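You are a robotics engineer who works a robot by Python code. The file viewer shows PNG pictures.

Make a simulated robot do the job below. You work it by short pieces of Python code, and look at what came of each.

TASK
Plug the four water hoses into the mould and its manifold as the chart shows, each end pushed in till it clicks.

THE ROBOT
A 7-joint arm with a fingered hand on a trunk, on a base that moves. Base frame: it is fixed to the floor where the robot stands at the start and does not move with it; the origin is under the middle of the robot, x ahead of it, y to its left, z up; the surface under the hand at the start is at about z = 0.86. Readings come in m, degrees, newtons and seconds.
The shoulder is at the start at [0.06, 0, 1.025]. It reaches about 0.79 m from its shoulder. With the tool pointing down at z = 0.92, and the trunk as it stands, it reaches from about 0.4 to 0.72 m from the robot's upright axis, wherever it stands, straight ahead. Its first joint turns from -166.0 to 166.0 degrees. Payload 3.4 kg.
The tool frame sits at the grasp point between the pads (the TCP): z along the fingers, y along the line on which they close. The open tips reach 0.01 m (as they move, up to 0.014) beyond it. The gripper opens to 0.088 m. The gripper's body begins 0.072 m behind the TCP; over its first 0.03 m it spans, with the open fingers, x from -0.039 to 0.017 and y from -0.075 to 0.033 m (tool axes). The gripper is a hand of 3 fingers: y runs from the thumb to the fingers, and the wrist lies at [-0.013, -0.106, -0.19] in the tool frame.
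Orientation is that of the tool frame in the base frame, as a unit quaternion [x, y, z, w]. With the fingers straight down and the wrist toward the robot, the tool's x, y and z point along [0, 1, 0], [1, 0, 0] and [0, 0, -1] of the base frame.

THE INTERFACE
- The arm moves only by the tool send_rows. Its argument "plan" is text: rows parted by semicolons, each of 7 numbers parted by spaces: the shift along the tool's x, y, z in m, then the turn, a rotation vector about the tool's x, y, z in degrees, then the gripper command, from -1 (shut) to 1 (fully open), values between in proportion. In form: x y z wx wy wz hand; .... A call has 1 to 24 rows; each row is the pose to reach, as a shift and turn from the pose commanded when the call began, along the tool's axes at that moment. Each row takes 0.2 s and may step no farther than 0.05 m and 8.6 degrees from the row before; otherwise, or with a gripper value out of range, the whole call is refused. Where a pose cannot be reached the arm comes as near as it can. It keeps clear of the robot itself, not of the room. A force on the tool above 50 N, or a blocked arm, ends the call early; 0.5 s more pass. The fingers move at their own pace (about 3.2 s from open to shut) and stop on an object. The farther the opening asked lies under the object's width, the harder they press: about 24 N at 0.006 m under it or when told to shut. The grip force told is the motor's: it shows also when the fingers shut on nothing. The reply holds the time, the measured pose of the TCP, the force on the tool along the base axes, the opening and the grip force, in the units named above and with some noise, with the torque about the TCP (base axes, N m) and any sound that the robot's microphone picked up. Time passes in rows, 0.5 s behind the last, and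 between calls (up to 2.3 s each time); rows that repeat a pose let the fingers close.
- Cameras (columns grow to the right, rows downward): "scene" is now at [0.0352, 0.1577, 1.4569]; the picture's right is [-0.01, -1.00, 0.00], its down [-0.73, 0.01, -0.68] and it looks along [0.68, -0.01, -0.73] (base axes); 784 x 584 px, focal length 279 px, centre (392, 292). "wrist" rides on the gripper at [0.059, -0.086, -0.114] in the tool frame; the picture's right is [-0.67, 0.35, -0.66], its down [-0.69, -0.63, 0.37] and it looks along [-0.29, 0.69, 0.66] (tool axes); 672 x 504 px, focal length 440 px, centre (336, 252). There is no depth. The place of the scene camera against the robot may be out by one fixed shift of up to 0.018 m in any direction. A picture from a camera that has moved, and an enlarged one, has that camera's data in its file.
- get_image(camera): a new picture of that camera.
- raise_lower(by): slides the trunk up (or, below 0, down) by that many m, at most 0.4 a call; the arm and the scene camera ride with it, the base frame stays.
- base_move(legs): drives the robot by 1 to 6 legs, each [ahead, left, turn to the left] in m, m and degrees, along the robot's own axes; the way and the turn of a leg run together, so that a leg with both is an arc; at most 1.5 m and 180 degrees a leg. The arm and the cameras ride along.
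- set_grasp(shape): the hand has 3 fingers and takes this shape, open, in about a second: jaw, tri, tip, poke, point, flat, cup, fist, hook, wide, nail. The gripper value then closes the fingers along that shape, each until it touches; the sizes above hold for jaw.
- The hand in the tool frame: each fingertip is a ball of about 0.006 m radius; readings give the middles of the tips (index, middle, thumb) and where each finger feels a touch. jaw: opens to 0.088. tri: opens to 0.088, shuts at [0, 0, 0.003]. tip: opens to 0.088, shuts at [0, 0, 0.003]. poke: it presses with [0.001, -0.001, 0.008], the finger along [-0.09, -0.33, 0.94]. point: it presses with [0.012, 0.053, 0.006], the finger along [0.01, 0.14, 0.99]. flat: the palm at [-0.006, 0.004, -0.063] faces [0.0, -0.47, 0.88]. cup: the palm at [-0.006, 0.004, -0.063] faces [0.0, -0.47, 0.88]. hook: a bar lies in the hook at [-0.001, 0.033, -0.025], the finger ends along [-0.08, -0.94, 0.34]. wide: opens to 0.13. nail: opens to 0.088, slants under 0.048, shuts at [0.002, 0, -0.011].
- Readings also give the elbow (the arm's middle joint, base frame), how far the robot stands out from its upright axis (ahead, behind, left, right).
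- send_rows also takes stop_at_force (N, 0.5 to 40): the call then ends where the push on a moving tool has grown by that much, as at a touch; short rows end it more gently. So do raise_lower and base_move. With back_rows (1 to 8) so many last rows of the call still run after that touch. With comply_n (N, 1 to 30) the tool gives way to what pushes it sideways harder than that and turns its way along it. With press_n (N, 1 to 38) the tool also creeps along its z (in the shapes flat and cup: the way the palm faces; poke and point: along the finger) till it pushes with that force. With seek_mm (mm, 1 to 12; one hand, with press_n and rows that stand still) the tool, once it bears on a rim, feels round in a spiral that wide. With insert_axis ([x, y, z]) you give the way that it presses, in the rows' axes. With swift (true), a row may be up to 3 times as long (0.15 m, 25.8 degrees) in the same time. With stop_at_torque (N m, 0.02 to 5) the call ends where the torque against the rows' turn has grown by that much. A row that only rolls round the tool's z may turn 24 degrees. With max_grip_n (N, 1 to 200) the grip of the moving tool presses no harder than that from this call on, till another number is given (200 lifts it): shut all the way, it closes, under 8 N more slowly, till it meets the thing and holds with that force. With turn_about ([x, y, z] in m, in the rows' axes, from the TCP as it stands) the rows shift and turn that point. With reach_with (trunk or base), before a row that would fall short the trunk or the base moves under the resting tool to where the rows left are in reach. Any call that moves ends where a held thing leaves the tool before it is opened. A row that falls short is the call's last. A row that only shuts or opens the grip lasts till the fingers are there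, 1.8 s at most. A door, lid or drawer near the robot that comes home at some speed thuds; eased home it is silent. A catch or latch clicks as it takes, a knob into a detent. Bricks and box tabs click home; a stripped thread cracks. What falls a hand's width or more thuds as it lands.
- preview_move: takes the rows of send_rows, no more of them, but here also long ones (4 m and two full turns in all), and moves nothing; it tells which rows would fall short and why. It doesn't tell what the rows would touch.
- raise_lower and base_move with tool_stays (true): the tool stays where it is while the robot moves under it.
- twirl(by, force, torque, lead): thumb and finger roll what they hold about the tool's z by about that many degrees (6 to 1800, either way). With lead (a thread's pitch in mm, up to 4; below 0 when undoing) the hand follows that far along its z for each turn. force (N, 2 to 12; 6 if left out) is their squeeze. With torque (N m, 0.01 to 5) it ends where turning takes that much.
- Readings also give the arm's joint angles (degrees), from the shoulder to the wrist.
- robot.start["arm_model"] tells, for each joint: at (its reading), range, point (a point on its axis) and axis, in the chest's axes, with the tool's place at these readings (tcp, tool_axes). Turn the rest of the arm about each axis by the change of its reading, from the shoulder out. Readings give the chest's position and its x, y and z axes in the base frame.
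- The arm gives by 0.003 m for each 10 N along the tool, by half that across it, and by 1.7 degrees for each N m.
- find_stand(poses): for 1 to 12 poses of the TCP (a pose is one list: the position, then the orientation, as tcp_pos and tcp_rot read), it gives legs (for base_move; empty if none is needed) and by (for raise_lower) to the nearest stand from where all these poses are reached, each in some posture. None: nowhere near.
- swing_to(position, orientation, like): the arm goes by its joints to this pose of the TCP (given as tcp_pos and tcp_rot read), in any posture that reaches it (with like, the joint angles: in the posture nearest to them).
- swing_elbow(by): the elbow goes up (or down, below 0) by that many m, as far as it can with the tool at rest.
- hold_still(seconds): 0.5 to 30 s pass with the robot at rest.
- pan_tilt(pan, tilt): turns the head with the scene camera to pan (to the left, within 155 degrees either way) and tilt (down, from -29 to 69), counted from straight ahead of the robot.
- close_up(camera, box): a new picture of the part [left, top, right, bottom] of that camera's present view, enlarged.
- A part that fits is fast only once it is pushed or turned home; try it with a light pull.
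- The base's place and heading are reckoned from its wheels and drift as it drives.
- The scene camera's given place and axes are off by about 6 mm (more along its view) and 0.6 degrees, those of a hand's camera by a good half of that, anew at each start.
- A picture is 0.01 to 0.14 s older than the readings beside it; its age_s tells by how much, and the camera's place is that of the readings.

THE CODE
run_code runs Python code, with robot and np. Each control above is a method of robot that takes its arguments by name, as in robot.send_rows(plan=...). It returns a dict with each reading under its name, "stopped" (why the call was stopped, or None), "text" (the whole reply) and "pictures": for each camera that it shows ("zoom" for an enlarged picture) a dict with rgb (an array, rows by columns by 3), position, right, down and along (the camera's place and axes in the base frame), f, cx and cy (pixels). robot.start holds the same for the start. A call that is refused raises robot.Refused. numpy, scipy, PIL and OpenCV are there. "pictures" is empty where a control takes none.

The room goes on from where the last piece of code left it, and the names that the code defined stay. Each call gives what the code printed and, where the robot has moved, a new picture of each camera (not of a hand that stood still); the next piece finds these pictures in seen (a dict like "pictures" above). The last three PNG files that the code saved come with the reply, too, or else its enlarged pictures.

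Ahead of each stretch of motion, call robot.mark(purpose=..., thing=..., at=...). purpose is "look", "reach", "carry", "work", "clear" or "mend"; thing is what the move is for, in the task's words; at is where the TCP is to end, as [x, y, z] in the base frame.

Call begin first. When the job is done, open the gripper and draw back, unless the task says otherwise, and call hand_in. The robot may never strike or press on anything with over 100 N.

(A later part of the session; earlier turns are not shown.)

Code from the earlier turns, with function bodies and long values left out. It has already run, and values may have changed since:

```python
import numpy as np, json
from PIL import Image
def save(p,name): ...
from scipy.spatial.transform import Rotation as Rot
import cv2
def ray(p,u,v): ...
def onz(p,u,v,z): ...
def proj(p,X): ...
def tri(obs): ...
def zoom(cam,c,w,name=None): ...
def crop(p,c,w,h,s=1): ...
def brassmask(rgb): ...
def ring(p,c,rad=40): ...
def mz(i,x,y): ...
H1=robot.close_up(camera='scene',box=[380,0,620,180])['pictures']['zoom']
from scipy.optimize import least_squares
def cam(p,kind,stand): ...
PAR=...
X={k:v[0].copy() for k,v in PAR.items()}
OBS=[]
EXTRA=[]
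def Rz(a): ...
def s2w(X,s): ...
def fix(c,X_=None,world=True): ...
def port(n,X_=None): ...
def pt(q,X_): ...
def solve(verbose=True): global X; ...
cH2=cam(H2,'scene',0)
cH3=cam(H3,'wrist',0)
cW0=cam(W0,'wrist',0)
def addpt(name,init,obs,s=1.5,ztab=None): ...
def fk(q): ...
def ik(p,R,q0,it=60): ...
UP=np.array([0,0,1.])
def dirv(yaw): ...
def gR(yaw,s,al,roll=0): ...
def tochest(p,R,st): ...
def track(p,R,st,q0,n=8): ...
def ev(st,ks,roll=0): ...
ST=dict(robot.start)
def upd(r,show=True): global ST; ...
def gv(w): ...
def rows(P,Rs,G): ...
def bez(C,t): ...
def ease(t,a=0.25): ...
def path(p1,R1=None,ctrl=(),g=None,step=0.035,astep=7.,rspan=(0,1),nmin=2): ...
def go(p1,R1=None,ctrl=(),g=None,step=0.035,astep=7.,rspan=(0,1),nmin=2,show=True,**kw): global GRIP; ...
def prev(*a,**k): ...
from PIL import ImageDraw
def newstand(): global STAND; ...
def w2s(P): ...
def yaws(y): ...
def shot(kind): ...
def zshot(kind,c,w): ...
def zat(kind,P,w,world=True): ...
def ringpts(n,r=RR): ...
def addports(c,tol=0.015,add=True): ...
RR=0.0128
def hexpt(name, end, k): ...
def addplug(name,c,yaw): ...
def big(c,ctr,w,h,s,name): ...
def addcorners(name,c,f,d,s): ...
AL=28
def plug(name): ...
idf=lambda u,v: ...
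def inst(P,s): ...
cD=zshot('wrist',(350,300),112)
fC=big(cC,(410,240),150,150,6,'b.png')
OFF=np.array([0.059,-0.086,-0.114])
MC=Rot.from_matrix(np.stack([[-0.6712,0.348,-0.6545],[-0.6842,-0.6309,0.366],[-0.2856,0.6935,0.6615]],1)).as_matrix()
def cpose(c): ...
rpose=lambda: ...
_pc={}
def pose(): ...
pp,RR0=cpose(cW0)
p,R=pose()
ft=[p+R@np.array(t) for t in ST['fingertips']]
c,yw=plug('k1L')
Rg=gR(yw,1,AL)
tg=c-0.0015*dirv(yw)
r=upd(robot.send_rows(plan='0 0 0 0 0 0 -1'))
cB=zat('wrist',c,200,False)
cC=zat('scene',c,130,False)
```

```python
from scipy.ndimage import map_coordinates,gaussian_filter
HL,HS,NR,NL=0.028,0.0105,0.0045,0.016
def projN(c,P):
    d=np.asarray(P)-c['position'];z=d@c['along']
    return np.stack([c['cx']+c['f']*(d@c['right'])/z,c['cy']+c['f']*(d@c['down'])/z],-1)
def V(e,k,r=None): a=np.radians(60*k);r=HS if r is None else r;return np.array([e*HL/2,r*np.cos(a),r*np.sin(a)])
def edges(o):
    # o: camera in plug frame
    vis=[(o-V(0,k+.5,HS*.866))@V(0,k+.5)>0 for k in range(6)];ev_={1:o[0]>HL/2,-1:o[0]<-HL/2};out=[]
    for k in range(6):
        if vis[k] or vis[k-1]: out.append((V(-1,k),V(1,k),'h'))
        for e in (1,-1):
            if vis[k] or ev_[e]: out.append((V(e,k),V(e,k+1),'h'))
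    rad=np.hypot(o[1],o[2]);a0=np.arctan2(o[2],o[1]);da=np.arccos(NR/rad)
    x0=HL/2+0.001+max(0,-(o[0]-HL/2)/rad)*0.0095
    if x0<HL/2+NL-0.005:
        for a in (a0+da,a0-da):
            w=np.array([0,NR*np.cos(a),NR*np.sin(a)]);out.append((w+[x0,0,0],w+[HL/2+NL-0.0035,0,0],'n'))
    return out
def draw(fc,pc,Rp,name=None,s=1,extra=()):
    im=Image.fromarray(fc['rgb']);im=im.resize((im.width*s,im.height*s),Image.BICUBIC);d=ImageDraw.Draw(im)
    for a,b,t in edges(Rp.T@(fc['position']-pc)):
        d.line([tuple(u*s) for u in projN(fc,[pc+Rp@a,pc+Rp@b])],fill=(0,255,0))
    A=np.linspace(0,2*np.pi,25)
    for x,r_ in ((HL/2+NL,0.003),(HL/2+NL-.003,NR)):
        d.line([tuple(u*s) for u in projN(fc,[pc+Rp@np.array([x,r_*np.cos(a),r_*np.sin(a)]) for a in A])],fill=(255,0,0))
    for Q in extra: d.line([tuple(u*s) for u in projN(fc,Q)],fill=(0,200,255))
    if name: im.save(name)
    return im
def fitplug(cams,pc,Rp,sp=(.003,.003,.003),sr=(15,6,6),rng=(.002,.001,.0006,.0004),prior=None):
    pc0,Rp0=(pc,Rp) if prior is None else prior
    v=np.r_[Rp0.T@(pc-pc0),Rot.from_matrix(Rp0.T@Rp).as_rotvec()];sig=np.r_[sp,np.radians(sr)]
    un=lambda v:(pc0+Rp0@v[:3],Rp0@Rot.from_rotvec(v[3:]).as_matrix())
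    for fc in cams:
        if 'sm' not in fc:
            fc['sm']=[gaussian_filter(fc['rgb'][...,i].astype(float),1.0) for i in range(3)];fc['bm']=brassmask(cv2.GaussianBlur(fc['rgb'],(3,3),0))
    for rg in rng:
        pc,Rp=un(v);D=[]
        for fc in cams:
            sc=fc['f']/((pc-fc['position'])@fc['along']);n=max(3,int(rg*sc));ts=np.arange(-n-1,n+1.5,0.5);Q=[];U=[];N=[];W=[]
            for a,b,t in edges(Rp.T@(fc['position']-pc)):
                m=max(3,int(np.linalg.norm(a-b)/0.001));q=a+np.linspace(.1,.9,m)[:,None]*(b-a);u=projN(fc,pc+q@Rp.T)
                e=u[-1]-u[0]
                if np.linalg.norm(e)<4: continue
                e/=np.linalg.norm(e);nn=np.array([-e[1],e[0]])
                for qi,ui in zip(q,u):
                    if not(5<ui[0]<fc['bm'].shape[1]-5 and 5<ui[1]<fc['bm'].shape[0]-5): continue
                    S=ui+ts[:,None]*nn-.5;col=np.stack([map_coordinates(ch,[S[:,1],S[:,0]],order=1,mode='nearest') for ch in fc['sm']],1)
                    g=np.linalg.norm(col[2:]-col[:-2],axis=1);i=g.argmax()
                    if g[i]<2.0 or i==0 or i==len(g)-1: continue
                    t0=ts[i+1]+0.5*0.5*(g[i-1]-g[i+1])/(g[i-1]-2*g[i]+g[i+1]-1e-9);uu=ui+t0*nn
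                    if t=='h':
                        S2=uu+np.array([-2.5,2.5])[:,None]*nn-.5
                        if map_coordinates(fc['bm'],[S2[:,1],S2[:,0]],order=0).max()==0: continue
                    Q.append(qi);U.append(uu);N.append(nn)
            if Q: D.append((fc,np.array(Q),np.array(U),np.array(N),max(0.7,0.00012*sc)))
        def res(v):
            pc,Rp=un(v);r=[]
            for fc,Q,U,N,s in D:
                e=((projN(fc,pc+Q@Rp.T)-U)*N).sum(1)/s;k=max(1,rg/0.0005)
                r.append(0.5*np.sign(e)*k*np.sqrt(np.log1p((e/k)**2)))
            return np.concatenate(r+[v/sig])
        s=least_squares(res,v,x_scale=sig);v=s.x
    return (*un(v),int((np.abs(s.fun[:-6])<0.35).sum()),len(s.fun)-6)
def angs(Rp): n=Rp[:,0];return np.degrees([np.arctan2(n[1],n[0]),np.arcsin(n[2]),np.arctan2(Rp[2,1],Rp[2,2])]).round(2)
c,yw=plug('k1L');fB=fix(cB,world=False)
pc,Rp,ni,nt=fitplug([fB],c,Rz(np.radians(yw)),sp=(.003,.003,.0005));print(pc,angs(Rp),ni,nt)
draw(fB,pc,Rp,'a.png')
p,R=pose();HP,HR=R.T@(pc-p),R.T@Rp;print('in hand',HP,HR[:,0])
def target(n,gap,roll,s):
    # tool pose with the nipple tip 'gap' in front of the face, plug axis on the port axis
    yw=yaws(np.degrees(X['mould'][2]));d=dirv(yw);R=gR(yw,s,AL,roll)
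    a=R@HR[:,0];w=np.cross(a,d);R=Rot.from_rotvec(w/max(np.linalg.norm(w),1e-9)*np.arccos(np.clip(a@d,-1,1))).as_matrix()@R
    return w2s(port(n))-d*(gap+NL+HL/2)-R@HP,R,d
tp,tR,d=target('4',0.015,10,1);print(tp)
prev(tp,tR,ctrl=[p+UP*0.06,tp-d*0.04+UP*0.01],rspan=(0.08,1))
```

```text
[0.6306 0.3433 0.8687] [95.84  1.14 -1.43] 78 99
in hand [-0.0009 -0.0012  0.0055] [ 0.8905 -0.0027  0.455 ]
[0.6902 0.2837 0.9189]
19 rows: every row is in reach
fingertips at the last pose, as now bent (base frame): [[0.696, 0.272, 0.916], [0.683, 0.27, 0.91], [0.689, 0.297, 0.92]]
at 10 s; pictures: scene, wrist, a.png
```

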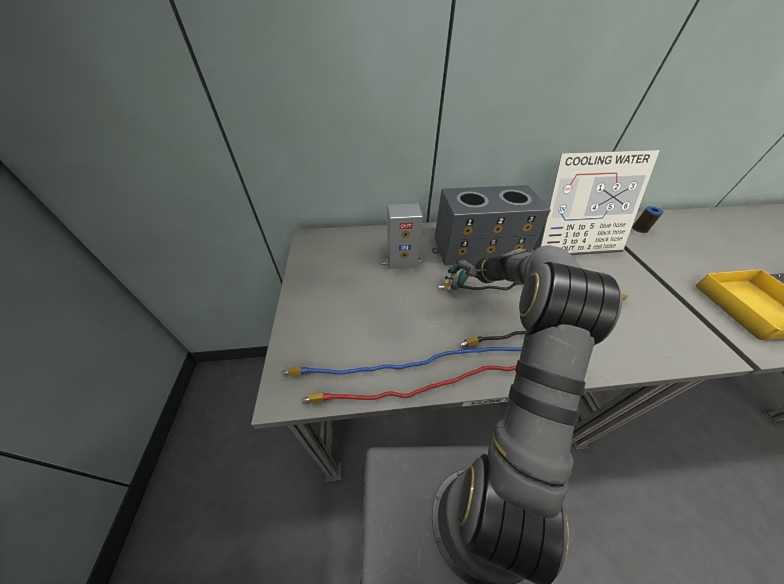

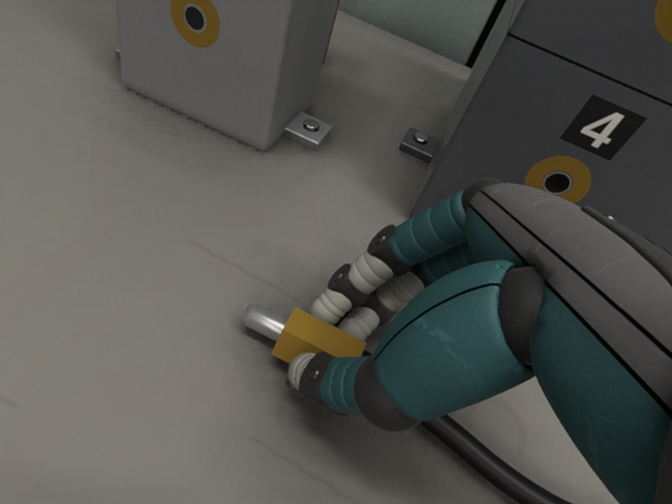

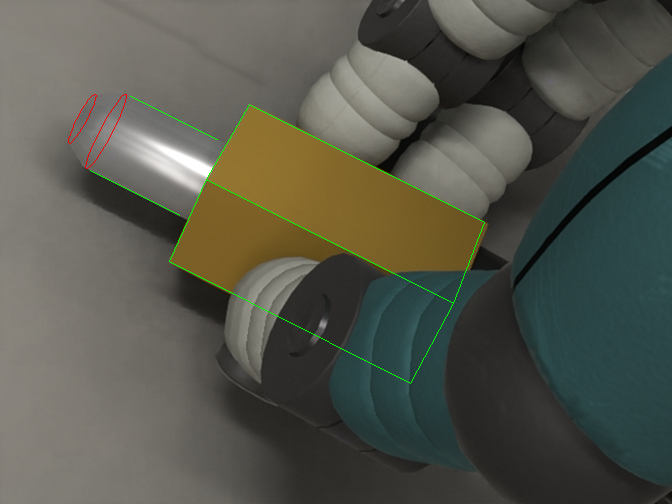

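```python
HS=0.0104
robot.mark(purpose='carry',thing='black hose end to port 4',at=list(map(float,tp)))
r=go(tp,tR,ctrl=[p+UP*0.06,tp-d*0.04+UP*0.01],rspan=(0.08,1),astep=8)
def look(n,scene=True,sp=(.002,.001,.002)):
    global HP,HR,cB,cC
    p,R=pose();pc,Rp=p+R@HP,R@HR;mid=(pc+w2s(port(n)))/2
    cB=zat('wrist',mid,280,False);cC=zat('scene',mid,130,False)
    fB=fix(cB,world=False);fC_=fix(cC,world=False)
    best=None
    for dr in (0,-12,12,-25,25):
        o=fitplug([fB],pc,Rp@Rot.from_rotvec([np.radians(dr),0,0]).as_matrix(),sp=sp,sr=(30,8,5),prior=(pc,Rp))
        if best is None or o[2]>best[2]+1: best=o
    pc,Rp,ni,nt=best;HP,HR=R.T@(pc-p),R.T@Rp
    print('tcp',p,'in hand',HP,HR[:,0],'yaw,pitch,roll',angs(Rp),'inl',ni,nt,'port yaw',round(yaws(np.degrees(X['mould'][2])),2))
    tip=pc+Rp[:,0]*(HL/2+NL);B=Rz(np.radians(yaws(np.degrees(X['mould'][2]))))
    print('tip - port (ahead,left,up) mm',(B.T@(tip-w2s(port(n)))*1000).round(1))
    ex=[[w2s(P) for P in ringpts(n,r_)+ringpts(n,r_)[:1]] for r_ in (RR,0.005)]
    draw(fB,pc,Rp,'a.png',1,ex)
    im=draw(fC_,pc,Rp,None,4,ex);u=projN(fC_,mid)*4;im.crop((int(u[0]-400),int(u[1]-300),int(u[0]+400),int(u[1]+300))).save('b.png')
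look('4')
```

```text
time: 12.3
tcp_pos: [0.6366, 0.3298, 0.9108]
tcp_rot: [0.766, 0.59, 0.19, -0.168]
force: [0.1, 1.0, -0.1]
wrist_torque: [0.04, 0.02, -0.01]
gripper_width: 0.0
grip_force: 18.0
fingertips: [[0.0054, 0.0029, 0.0031], [-0.0089, 0.0026, 0.0034], [-0.0003, -0.0041, 0.0018]]
joint angles: [15.6, 30.7, -1.1, 95.7, 60.2, 28.9, -39.6]
joints allow a turn about the tool's z of: [100.0, -90.0]
robot x, y, heading: [0.0366, 0.3762, 0.4]
chest position: [0.0379, 0.375, 1.0245]
stopped in row 6: the held thing left the tool; the commanded pose is now the measured one
--
tcp [0.6372 0.3301 0.9094] in hand [-0.0009 -0.0012  0.0055] [ 0.8905 -0.0027  0.455 ] yaw,pitch,roll [75.9   2.16  0.7 ] inl 0 0 port yaw 5.38
tip - port (ahead,left,up) mm [-85.9  79.7  -8.6]
at 12 s; pictures: scene, wrist, a.png, b.png
```

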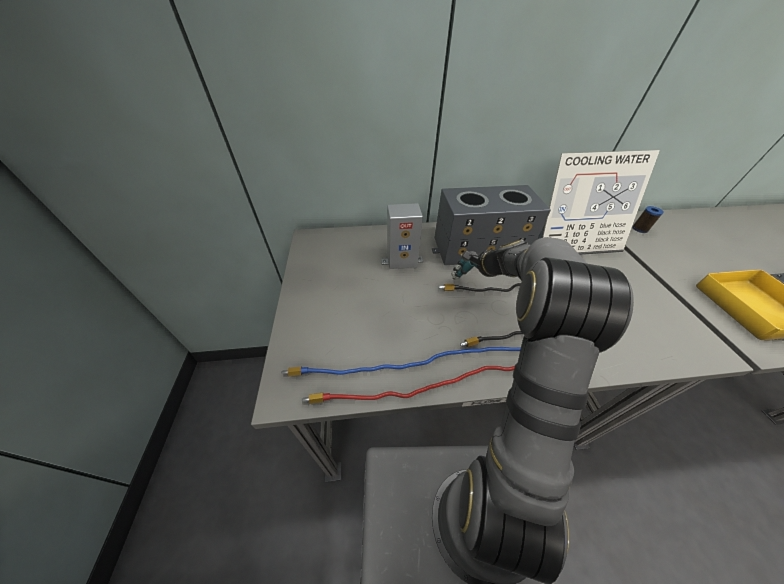

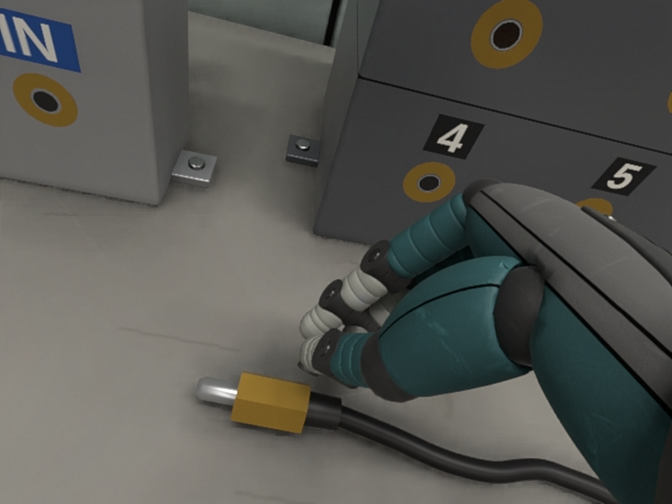

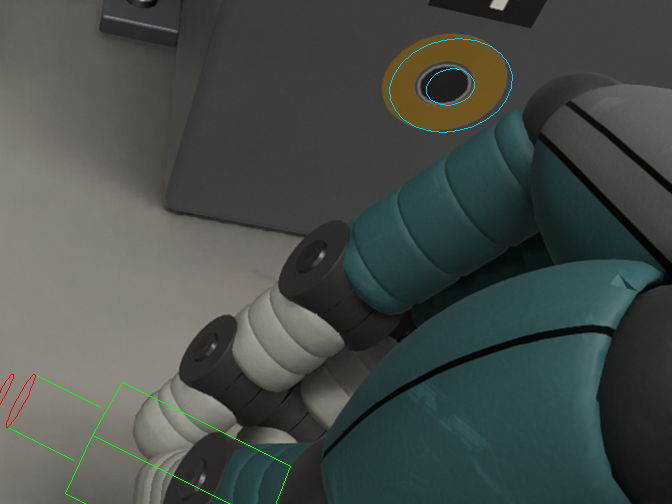

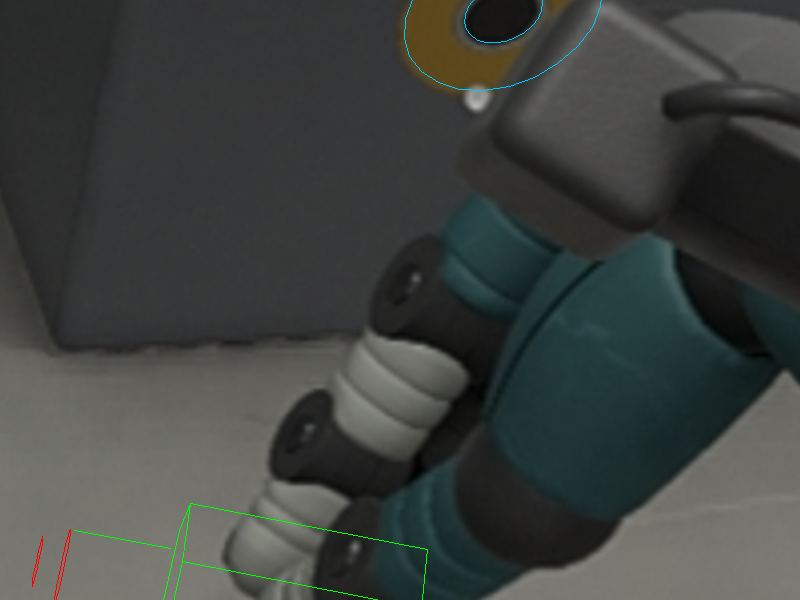

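```python
RR=0.013
cA=shot('wrist');addports(cA)
r=solve()
def findplug(c0,yw0,name='a.png',kinds=('wrist','scene'),rng=(.004,.002,.001,.0006,.0004)):
    c0=np.array([c0[0],c0[1],X['table'][0]+.009]);cams=[];ims=[]
    for k in kinds:
        c_=shot(k);dist=np.linalg.norm(c_['position']-c0)
        cams.append(fix(zat(k,c0,130 if k=='scene' else int(np.clip(0.085*440/dist,112,260)),False),world=False))
    outs=[]
    for fc in cams:
        pc,Rp,ni,nt=fitplug([fc],c0,Rz(np.radians(yw0)),sp=(.006,.006,.0002),sr=(3,1,8),rng=rng);outs.append((pc,angs(Rp)[0]))
        print(fc['kind'],pc,angs(Rp),ni,nt)
        if fc['kind']=='scene':
            u=projN(fc,pc)*3;ims.append(draw(fc,pc,Rp,None,3).crop((int(u[0]-336),int(u[1]-252),int(u[0]+336),int(u[1]+252))))
        else: ims.append(draw(fc,pc,Rp))
    m=Image.new('RGB',(672*len(ims),504))
    for i,im in enumerate(ims): m.paste(im,(672*i,0))
    m.save(name);return outs[0]
c,yw=findplug(*plug('k1L'))
# check a box for the hand camera's body against the scene pictures
def cambox(p,R,hw=0.02,dp=0.024):
    o=OFF+MC@X['wt'];return np.array([p+R@(o+MC@np.array([a*hw,b*hw,-e*dp])) for e in (0,1) for a,b in ((1,1),(1,-1),(-1,-1),(-1,1))])
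def drawbox(fc,B):
    im=Image.fromarray(fc['rgb']);d=ImageDraw.Draw(im);U=projN(fc,B)
    for i in range(4):
        for a,b in ((i,(i+1)%4),(4+i,4+(i+1)%4),(i,i+4)): d.line([tuple(U[a]),tuple(U[b])],fill=(0,255,0))
    return im
p,R=pose()
drawbox(fix(zat('scene',p+R@OFF,130,False),world=False),cambox(p,R)).save('b.png')
drawbox(fix(cam(H1,'scene',0)),cambox(*cpose(cW0))).save('c.png')
```

```text
wrist 1 off mm [-1.1 -0.9] size [1.055 1.039]
  wrist 4 off mm [-1.4 -0.7] size [1.063 1.048]
  wrist IN off mm [-2.5 -1.3] size [1.04 1.04]
wt [-0.0012 -0.0033 -0.0032] +- [0.0004 0.0005 0.0009]
wr [ 0.0038 -0.0027 -0.0029] +- [0.0016 0.0013 0.0029]
st [ 0.0128  0.0085 -0.004 ] +- [0.0021 0.0019 0.001 ]
sr [-0.      0.0073 -0.0093] +- [0.0024 0.0024 0.0028]
mould [0.7441 0.2043 0.1055 0.9132 0.0752 0.09  ] +- [0.0011 0.0005 0.0044 0.0007 0.0002 0.0002]
man [-0.0002  0.2703] +- [0.0006 0.0004]
table [0.8585] +- [0.0005]
stand1 [-0.0041 -0.0017  0.0063] +- [0.0016 0.0017 0.0023]
hex [0.0278 0.0105] +- [0.0002 0.0001]
k1L [0.6278 0.3447 1.6851] +- [0.0016 0.0005 0.0086]
rms 0.94 max 3.93 62 90
wrist [0.6289 0.3426 0.8676] [90.23 -0.89  3.23] 83 189
scene [0.6287 0.3421 0.8675] [91.88 -0.2  -0.94] 137 179
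at 12 s; pictures: a.png, b.png, c.png
```

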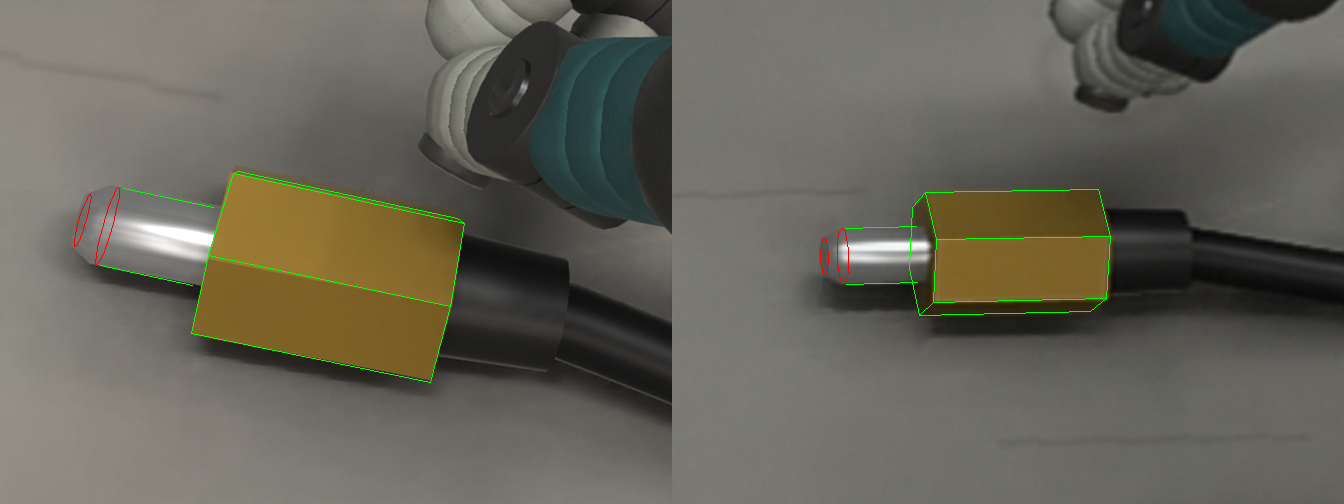

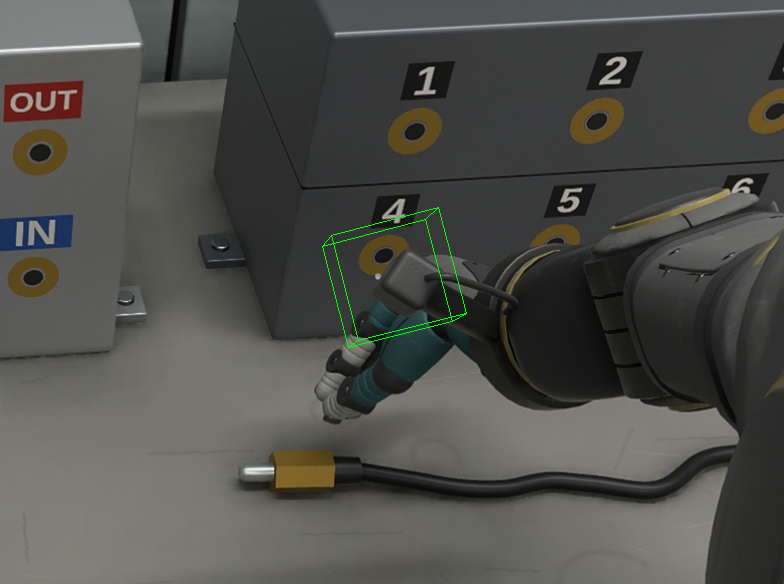

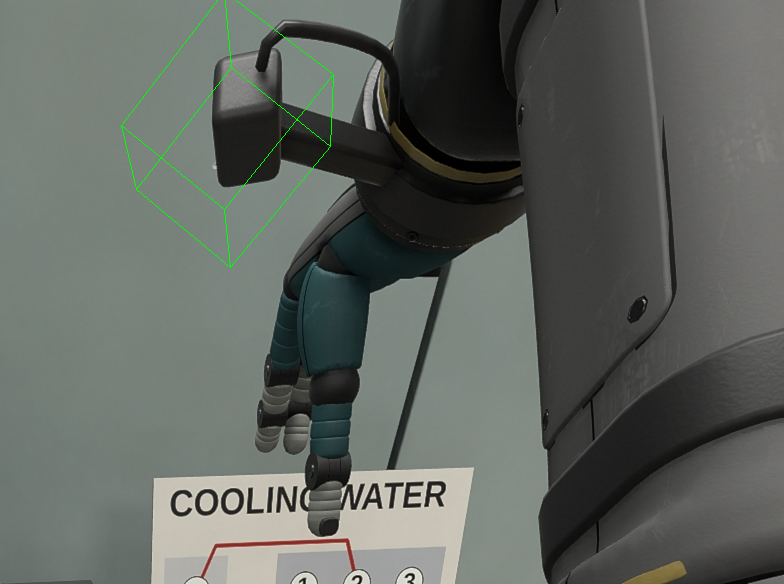

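```python
PAR['wk']=(np.zeros(2),np.array([.01,.05]));PAR['sk']=(np.zeros(2),np.array([.01,.05]));X['wk']=np.zeros(2);X['sk']=np.zeros(2)
_fix=fix
def fix(c,X_=None,world=True):
    o=_fix(c,X_,world);o['k']=(X if X_ is None else X_)[c['kind'][0]+'k'];return o
def projN(c,P):
    d=np.asarray(P)-c['position'];z=d@c['along'];x=(d@c['right'])/z;y=(d@c['down'])/z
    k=c.get('k',(0,0));s=c['f']*(1+k[0]+k[1]*np.minimum(x*x+y*y,3))
    return np.stack([c['cx']+s*x,c['cy']+s*y],-1)
proj=projN
def ray(p,u,v):
    xd=np.array([(u-p['cx'])/p['f'],(v-p['cy'])/p['f']]);k=p.get('k',(0,0));x=xd.copy()
    for _ in range(8): x=xd/(1+k[0]+k[1]*(x@x))
    d=np.array(p['along'])+np.array(p['right'])*x[0]+np.array(p['down'])*x[1]
    return np.array(p['position']),d/np.linalg.norm(d)
def ringpts(n,r=0.013):
    R=Rz(X['mould'][2]);return [port(n)+R@np.array([0,r*np.cos(a),r*np.sin(a)]) for a in np.linspace(0,2*np.pi,24,endpoint=False)]
r=solve()
for i,o in enumerate(OBS):
    if np.abs(r[2*i:2*i+2]).max()>1.3: print(i,o[0]['kind'],o[0]['position'],o[1] if isinstance(o[1],str) else '',r[2*i:2*i+2].round(1))
```

```text
wt [-0.0002 -0.0035 -0.0044] +- [0.0005 0.0005 0.001 ]
wr [ 0.0018 -0.0069 -0.0037] +- [0.0019 0.0022 0.003 ]
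st [0.0148 0.0009 0.004 ] +- [0.0022 0.0028 0.0039]
sr [-0.0088  0.0066 -0.0088] +- [0.0036 0.0025 0.0029]
mould [0.7433 0.2022 0.1026 0.9126 0.0749 0.0892] +- [0.0012 0.0011 0.0046 0.0007 0.0003 0.0004]
man [-0.0004  0.2683] +- [0.0006 0.001 ]
table [0.8587] +- [0.0004]
stand1 [-0.004  -0.0034  0.0045] +- [0.0016 0.0019 0.0023]
hex [0.0277 0.0104] +- [0.0002 0.0001]
k1L [0.6279 0.3416 1.685 ] +- [0.0016 0.0015 0.0085]
wk [0.0097 0.0093] +- [0.005  0.0044]
sk [-0.0041  0.0032] +- [0.0062 0.0062]
rms 0.87 max 4.09 89 90
2 scene [0.0352 0.1577 1.4569] 3 [-0.9  1.6]
13 wrist [0.3791 0.0809 1.4126] 6 [1.6 0.1]
14 scene [0.0352 0.1577 1.4569] p_k1R [-1.9  0.8]
16 scene [0.0352 0.1577 1.4569] p_k2R [-2.4  0.9]
34 scene [0.0728 0.5323 1.4569] IN [ 0.5 -1.4]
40 wrist [0.4183 0.4565 1.4143] IN [-1.4 -0.1]
41 wrist [0.4183 0.4565 1.4143] OUT [-2.   0.3]
62 wrist [0.5515 0.3307 1.0325] 1 [ 0.2 -3.4]
63 wrist [0.5515 0.3307 1.0325] IN [-1.4 -1.5]
65 wrist [0.5515 0.3307 1.0325]  [-1.5 -1.2]
66 wrist [0.5515 0.3307 1.0325]  [-1.5 -0.9]
67 scene [0.0733 0.5316 1.4569] IN [ 0.4 -1.7]
69 scene [0.0352 0.1577 1.4569]  [-1.5 -0.2]
70 scene [0.0352 0.1577 1.4569]  [-0.8  1.5]
72 wrist [0.3791 0.0809 1.4126]  [-0.9 -1.3]
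73 wrist [0.5515 0.3307 1.0325]  [-0.2  1.7]
74 wrist [0.5515 0.3307 1.0325]  [-2.3 -0. ]
75 scene [0.0733 0.5316 1.4569]  [1.9 0.9]
77 scene [0.0733 0.5316 1.4569]  [1.5 0.4]
88 wrist [0.557  0.3461 1.0405] 4 [1.7 0.8]
89 wrist [0.557  0.3461 1.0405] IN [4.1 2.2]
at 12 s; pictures: none, as the robot has not moved
```

```python
PAR['wk']=(np.zeros(2),np.array([.001,.001]));PAR['sk']=(np.zeros(2),np.array([.001,.001]));X['wk']=np.zeros(2);X['sk']=np.zeros(2)
rr=robot.get_image(camera='wrist');print(rr['text'],rr['taken'],rr['pictures']['wrist']['age_s'],rr['pictures']['wrist']['position'],seen['wrist']['position'],seen['wrist']['age_s'])
vkey=lambda c:'p_v%s%.4f%.4f%.4f'%(c['kind'][0],*c['position'])
def fix(c,X_=None,world=True):
    X_=X if X_ is None else X_
    o=_fix(c,X_,world);o['k']=X_[c['kind'][0]+'k']
    if world and vkey(c) in X_: o['position']=o['position']+X_[vkey(c)]
    return o
_solve=solve
def solve(verbose=True):
    for o in OBS:
        if o[0]['kind']=='wrist' and vkey(o[0]) not in PAR: PAR[vkey(o[0])]=(np.zeros(3),np.ones(3)*0.0007)
    return _solve(verbose)
# fingertips ride with the hand: same per-view shift
for i,o in enumerate(OBS):
    if 68<=i<=77:
        key=vkey(cW0 if i<=72 else cD);OBS[i]=(o[0],(lambda q,key:lambda X_:pt(q,X_)+X_[key])(o[1],key),o[2],o[3])
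r=solve()
for k in X:
    if k.startswith('p_v'): print(k,X[k]*1000)
addports(shot('wrist'),add=False)
c,yw=findplug(c,yw)
```

```text
taken  0.048 [0.557  0.3461 1.0405] [0.557  0.3461 1.0405] 0.048
wt [-0.0022 -0.003  -0.0046] +- [0.0005 0.0006 0.0012]
wr [ 0.0039  0.0012 -0.0033] +- [0.0024 0.0021 0.003 ]
st [ 0.011  0.007 -0.003] +- [0.0023 0.0021 0.002 ]
sr [-0.0006  0.0097 -0.0054] +- [0.0026 0.0026 0.003 ]
mould [0.7451 0.2028 0.1034 0.9142 0.0751 0.09  ] +- [0.0013 0.0009 0.0044 0.0007 0.0003 0.0002]
man [-0.      0.2701] +- [0.0006 0.0006]
table [0.859] +- [0.0004]
stand1 [-0.0012 -0.0018  0.0045] +- [0.0017 0.0017 0.0021]
hex [0.028  0.0106] +- [0.0002 0.0001]
k1L [0.6296 0.3437 1.6787] +- [0.0018 0.001  0.0085]
wk [0.0001 0.0001] +- [0.001 0.001]
sk [-0.0001 -0.    ] +- [0.001 0.001]
rms 0.35 max 1.55 74 90
p_vw0.37910.08091.4126 [ 0.6879 -0.9181  0.8   ]
p_vw0.41830.45651.4143 [-0.7809  1.0118 -1.1801]
p_vw0.55150.33071.0325 [-0.1802  0.9103  0.8189]
p_vw0.54630.33111.0016 [0.0597 0.0202 0.0096]
p_vw0.55700.34611.0405 [ 0.2072 -0.9733 -0.1632]
  wrist 1 off mm [-0.   0.1] size [1.002 0.991]
  wrist 4 off mm [-0. -0.] size [1.01  1.001]
  wrist IN off mm [-0.1  0. ] size [0.987 0.982]
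wrist [0.6279 0.3429 0.8681] [90.18 -0.88  3.11] 80 189
scene [0.6287 0.342  0.868 ] [91.58 -0.24 -0.98] 140 175
at 12 s; pictures: a.png
```

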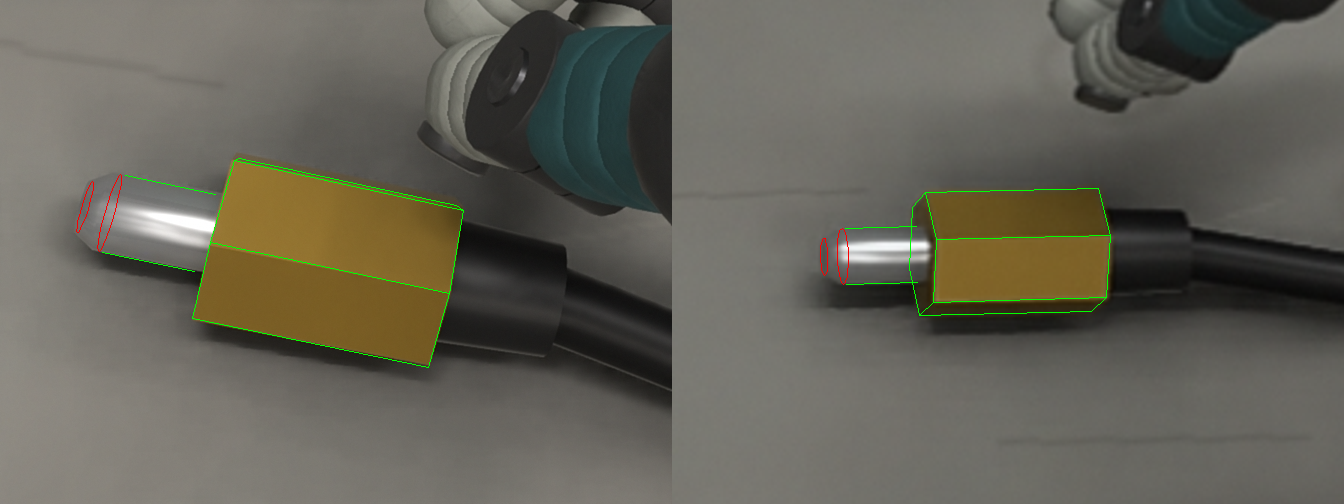

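```python
HS=0.0105;AL=6
yw=91.;Rg=gR(yw,1,AL,-1.5)
tg=c-0.002*dirv(yw)+Rg[:,1]*0.0005;tg[2]=X['table'][0]+0.0108
robot.mark(purpose='mend',thing='left end of the far black hose',at=list(map(float,tg)))
r=go(tg,Rg,ctrl=[tg+UP*0.036,tg+UP*0.02],g=gv(0.034),step=0.008,rspan=(0,0.6),stop_at_force=2)
print(tg,pose()[0])
if pose()[0][2]<tg[2]+0.002:
    r=upd(robot.send_rows(plan='0 0 0 0 0 0 -1'));GRIP=-1
    print(pose()[0])
def grabbed(c,yw):
    global HP,HR
    fB=fix(zat('wrist',c,200,False),world=False);best=None;c=np.array(c)
    for dr in (0,-12,12,-25,25):
        R_=Rz(np.radians(yw))
        o=fitplug([fB],c,R_@Rot.from_rotvec([np.radians(dr),0,0]).as_matrix(),sp=(.003,.003,.0008),sr=(30,6,6),prior=(c,R_))
        if best is None or o[2]>best[2]+1: best=o
    pc,Rp,ni,nt=best;print(pc,angs(Rp),ni,nt);draw(fB,pc,Rp,'a.png')
    p,R=pose();HP,HR=R.T@(pc-p),R.T@Rp;print('in hand',HP,HR[:,0])
    print('tips in plug frame mm',[(HR.T@(np.array(t)-HP)*1000).round(1) for t in ST['fingertips']])
    fc=fix(zat('scene',c,130,False),world=False);u=projN(fc,pc)*4
    draw(fc,pc,Rp,None,4).crop((int(u[0]-400),int(u[1]-300),int(u[0]+400),int(u[1]+300))).save('b.png')
grabbed(c,yw)
```

```text
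time: 14.9
tcp_pos: [0.6289, 0.3383, 0.8718]
tcp_rot: [0.701, 0.711, 0.049, -0.028]
force: [0.0, 0.0, -0.5]
wrist_torque: [0.03, 0.02, 0.02]
gripper_width: 0.0336
grip_force: 0.1
fingertips: [[0.0048, 0.0232, 0.0041], [-0.0095, 0.0228, 0.0034], [0.0012, -0.0244, 0.0028]]
joint angles: [8.1, 31.3, -2.0, 98.7, 45.8, 17.2, -48.3]
joints allow a turn about the tool's z of: [120.0, -90.0]
robot x, y, heading: [0.0366, 0.3762, 0.4]
chest position: [0.0379, 0.3751, 1.0245]
--
[0.6284 0.3409 0.8698] [0.6293 0.3389 0.8704]
time: 16.6
tcp_pos: [0.6289, 0.3381, 0.8715]
tcp_rot: [0.701, 0.711, 0.049, -0.028]
force: [-0.8, 0.8, 0.0]
mean force: [-0.08, 0.05, 0.3]
wrist_torque: [0.02, 0.0, -0.01]
gripper_width: 0.0065
grip_force: 24.2
fingertips: [[0.0047, 0.001, 0.0], [-0.0108, 0.0061, 0.0011], [-0.0022, 0.0031, -0.0036]]
touch: [[0.0055, 0.0122, -0.0241], -, [-0.001, -0.0024, -0.0228]]
joint angles: [8.1, 31.4, -2.0, 98.7, 45.8, 17.2, -48.3]
joints allow a turn about the tool's z of: [120.0, -90.0]
robot x, y, heading: [0.0366, 0.3762, 0.4]
chest position: [0.0379, 0.3751, 1.0245]
--
[0.6293 0.3387 0.8701]
[0.6316 0.3436 0.8683] [ 97.86  -5.13 -26.07] 4 8
in hand [0.0046 0.0023 0.0024] [ 0.9735 -0.1253  0.1915]
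tips in plug frame mm [array([-0.2,  0.2,  2.7]), array([-15.7,  -0.9,  -2.3]), array([-7.9, -1.7,  4.2])]
at 17 s; pictures: scene, wrist, a.png, b.png
```

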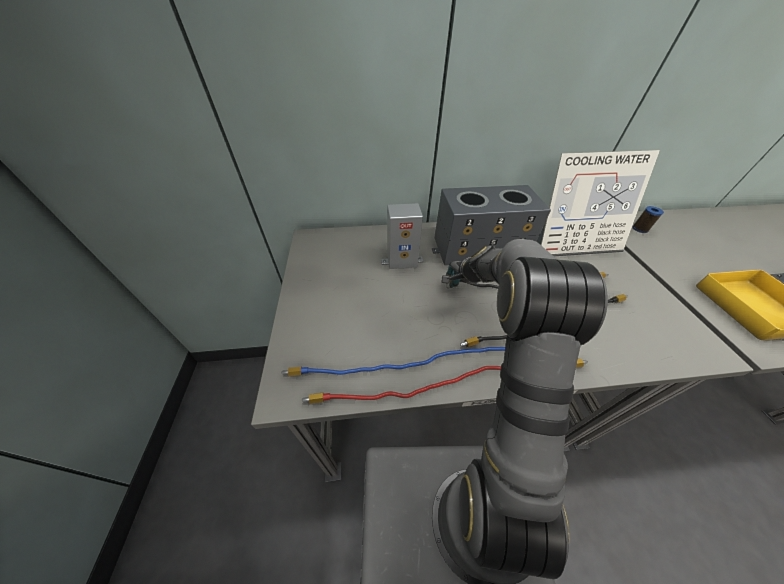

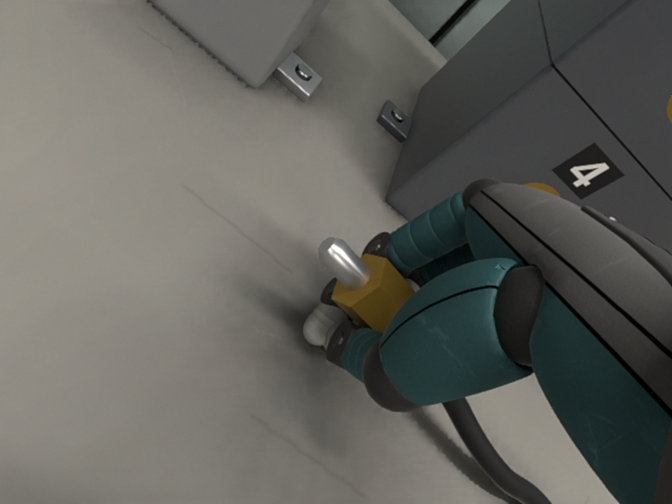

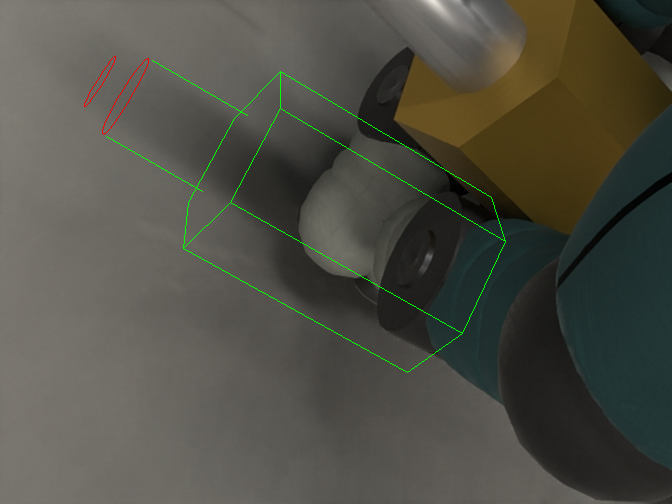

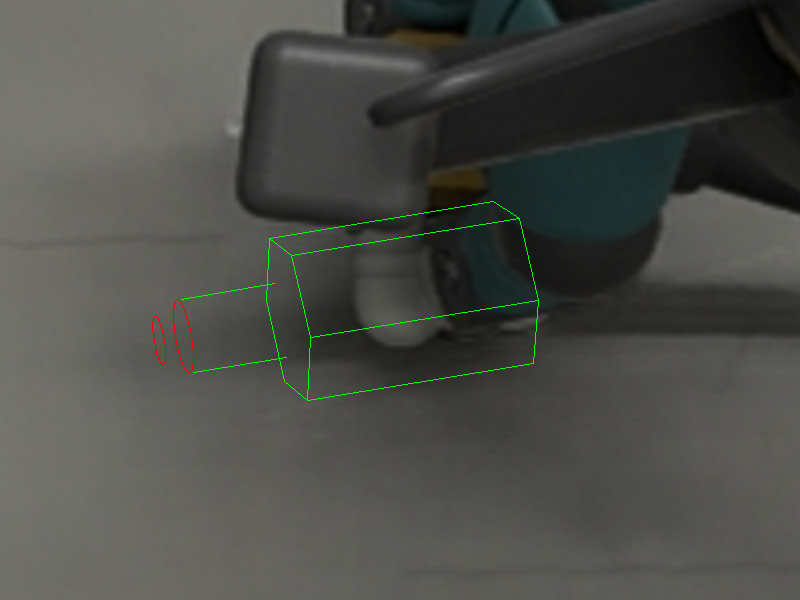

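```python
robot.mark(purpose='mend',thing='left end of the far black hose',at=list(map(float,pose()[0])))
g=gv(0.034)
r=upd(robot.send_rows(plan='0 0 0 0 0 0 %.3f'%g));GRIP=g
print(pose()[0])
cB=zat('wrist',c,260,False);save(cB,'a.png')
cC=zat('scene',c,130,False);big(cC,(392,292),260,195,3,'b.png')
```

```text
time: 18.3
tcp_pos: [0.629, 0.338, 0.8717]
tcp_rot: [0.701, 0.711, 0.049, -0.028]
force: [-0.2, 0.7, 0.1]
mean force: [-0.04, -0.07, -0.23]
wrist_torque: [-0.01, -0.02, 0.02]
gripper_width: 0.0338
grip_force: 0.0
fingertips: [[0.0052, 0.0229, 0.0024], [-0.0097, 0.0229, 0.0033], [0.0002, -0.023, 0.0016]]
joint angles: [8.2, 31.4, -2.0, 98.7, 45.8, 17.2, -48.3]
joints allow a turn about the tool's z of: [120.0, -90.0]
robot x, y, heading: [0.0366, 0.3762, 0.4]
chest position: [0.0379, 0.3751, 1.0245]
--
[0.6294 0.3386 0.8703]
at 18 s; pictures: scene, wrist, a.png, b.png
```

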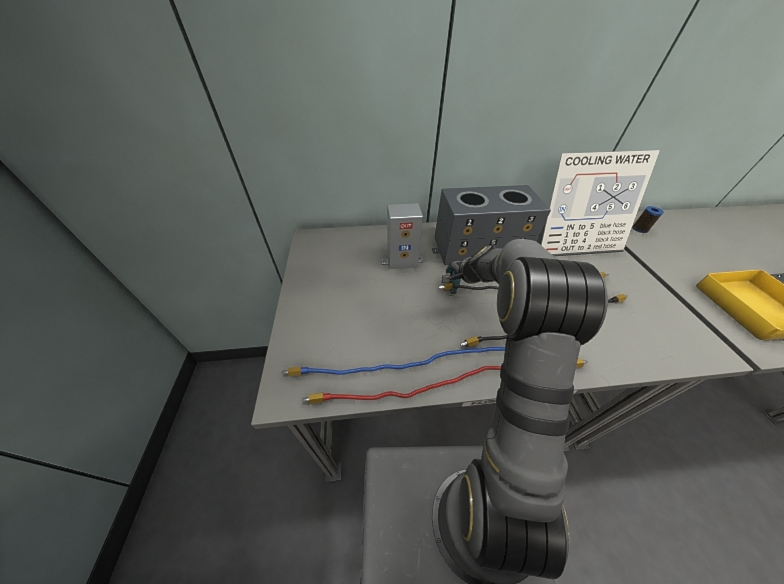

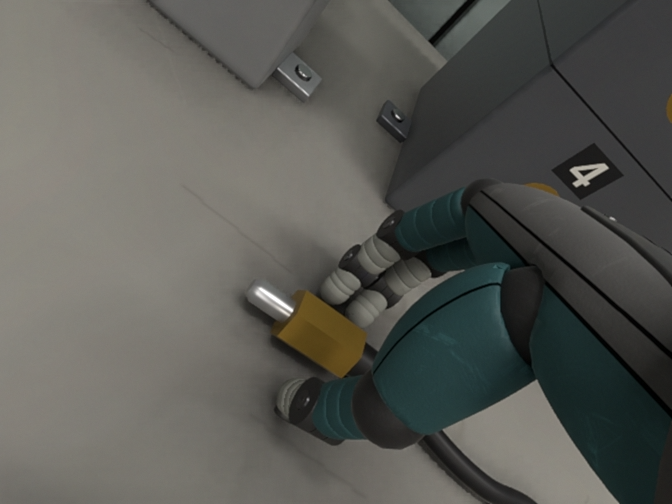

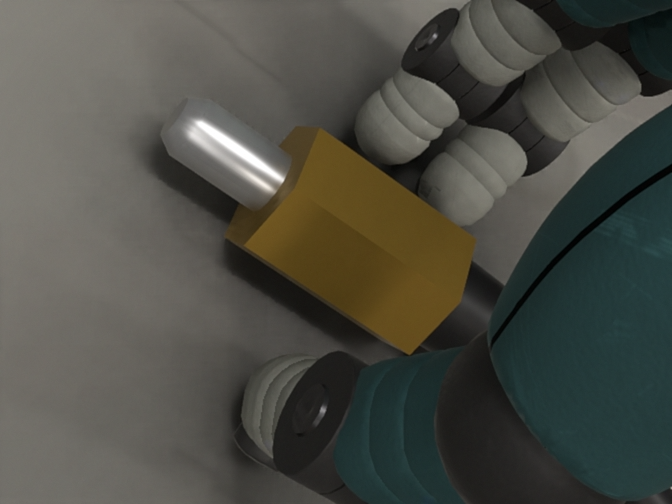

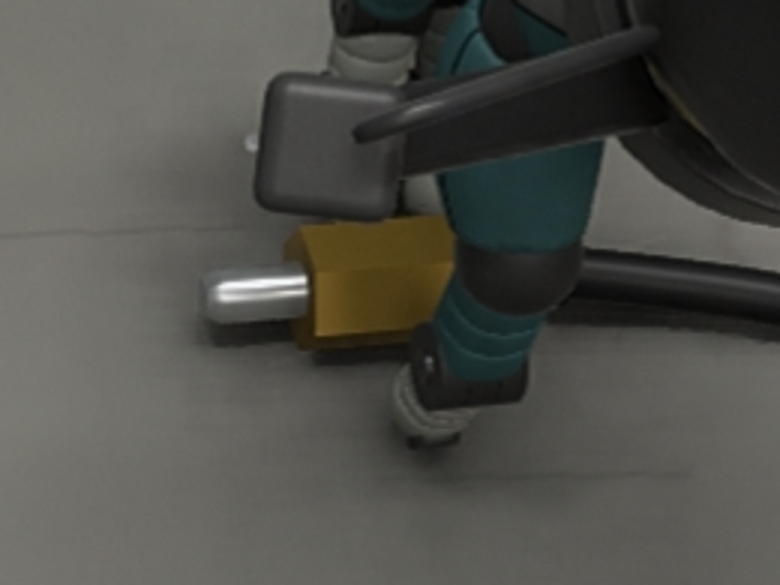

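```python
def findplug(c0,yw0,name='a.png',kinds=('wrist','scene'),rng=(.004,.002,.001,.0006,.0004),sz=.0004,dyaws=(0,)):
    c0=np.array([c0[0],c0[1],X['table'][0]+.0094]);cams=[];ims=[]
    for k in kinds:
        c_=shot(k);dist=np.linalg.norm(c_['position']-c0)
        cams.append(fix(zat(k,c0,130 if k=='scene' else int(np.clip(0.085*440/dist,112,260)),False),world=False))
    outs=[]
    for fc in cams:
        best=None;R_=Rz(np.radians(yw0))
        starts=[c0]
        n_,lab,stt,cen=cv2.connectedComponentsWithStats(brassmask(cv2.GaussianBlur(fc['rgb'],(5,5),0)));sc=fc['f']/((c0-fc['position'])@fc['along'])
        cand=[(np.linalg.norm(cen[i]-projN(fc,c0)),i) for i in range(1,n_) if stt[i,4]>(0.01*sc)**2]
        if cand: starts.append(onz(fc,*cen[min(cand)[1]],c0[2]))
        for s0 in starts:
          for dy in dyaws:
            for dr in (0,-15,15):
                o=fitplug([fc],s0,Rz(np.radians(dy))@R_@Rot.from_rotvec([np.radians(dr),0,0]).as_matrix(),sp=(.02,.02,sz),sr=(20,1.5,20),rng=rng,prior=(c0,R_))
                if best is None or o[2]>best[2]+1: best=o
        pc,Rp,ni,nt=best;outs.append((pc,angs(Rp)[0],angs(Rp)[2]))
        print(fc['kind'],pc,'yaw,pitch,roll',angs(Rp),ni,nt)
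        if fc['kind']=='scene':
            u=projN(fc,pc)*3;ims.append(draw(fc,pc,Rp,None,3).crop((int(u[0]-336),int(u[1]-252),int(u[0]+336),int(u[1]+252))))
        else: ims.append(draw(fc,pc,Rp))
    m=Image.new('RGB',(672*len(ims),504))
    for i,im in enumerate(ims): m.paste(im,(672*i,0))
    m.save(name);return outs[0]
c,yw,ro=findplug(c,93,sz=.001)
p,R=pose();print([(Rz(np.radians(yw)).T@(p+R@np.array(t)-c)*1000).round(1) for t in ST['fingertips']])
```

```text
wrist [0.6304 0.3422 0.8693] yaw,pitch,roll [96.27 -0.02  0.22] 162 172
scene [0.6317 0.3426 0.8682] yaw,pitch,roll [96.67  0.43 47.7 ] 66 109
[array([ -0.2, -21.9,  -0.1]), array([-14.9, -20.6,  -2.6]), array([-0.9, 24.2, -1.3])]
at 18 s; pictures: a.png
```

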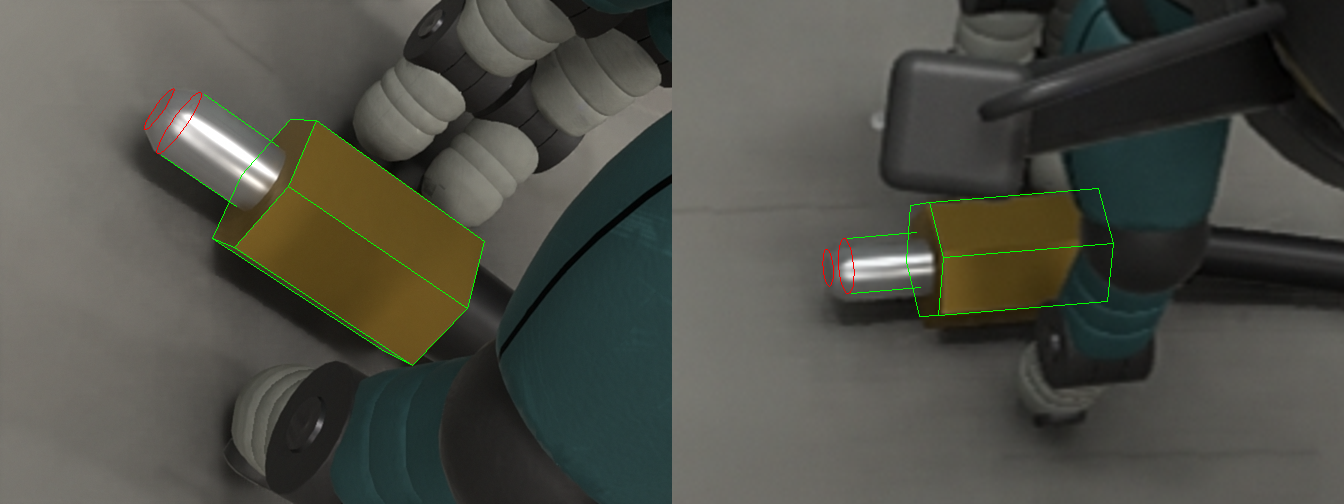

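```python
AL=12
def grasp_pose(c,yw,s,al,w=0.028,roll=-15.5,back=0.001,hth=0.0068):
    Rg=gR(yw,s,al,roll);th=Rg@np.array([0.0008,-(w/2+0.0062),0.0026]);mid=Rg@np.array([0,0,0.003])
    n=dirv(yw);lat=np.cross(UP,n)
    tg=c-back*n-lat*(mid@lat);tg[2]=X['table'][0]+hth-th[2]
    return tg,Rg
def tips(c,yw):
    p,R=pose();print('tips rel. plug mm',[(Rz(np.radians(yw)).T@(p+R@np.array(t)-c)*1000).round(1) for t in ST['fingertips']])
c=np.array([0.6308,0.3421,0.8687])
tg,Rg=grasp_pose(c,yw,1,AL)
robot.mark(purpose='mend',thing='left end of the far black hose',at=list(map(float,tg)))
r=go(tg,Rg,ctrl=[tg+UP*0.004],g=gv(0.028),astep=6,rspan=(0,0.8),stop_at_force=2)
print(tg,pose()[0])
c,yw,ro=findplug(c,yw,sz=.001,kinds=('wrist',));tips(c,yw)
```

```text
time: 19.6
tcp_pos: [0.626, 0.3427, 0.8702]
tcp_rot: [0.676, 0.73, 0.095, -0.016]
force: [1.2, -0.7, 3.9]
wrist_torque: [-0.02, 0.09, 0.0]
gripper_width: 0.0273
grip_force: 0.0
fingertips: [[0.0042, 0.0201, 0.0034], [-0.0089, 0.0199, 0.0046], [-0.0001, -0.0176, 0.0019]]
touch: [-, -, [-0.0052, -0.0193, 0.0086]]
joint angles: [24.4, 31.6, 15.1, 102.2, 59.8, 13.3, -70.5]
joints allow a turn about the tool's z of: [130.0, -100.0]
robot x, y, heading: [0.0366, 0.3763, 0.4]
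chest position: [0.0382, 0.375, 1.0244]
stopped in row 4: the force on the tool changed by as much as was asked; the commanded pose now lies on the row's line, as far along as the tool got
--
[0.6301 0.341  0.8735] [0.6293 0.3432 0.87  ]
wrist [0.6285 0.3432 0.8687] yaw,pitch,roll [96.42 -0.    0.18] 143 146
tips rel. plug mm [array([  3.8, -21.3,   1. ]), array([ -9. , -20.9,  -2.2]), array([ 0.8, 16.4, -2.6])]
at 20 s; pictures: scene, wrist, a.png
```

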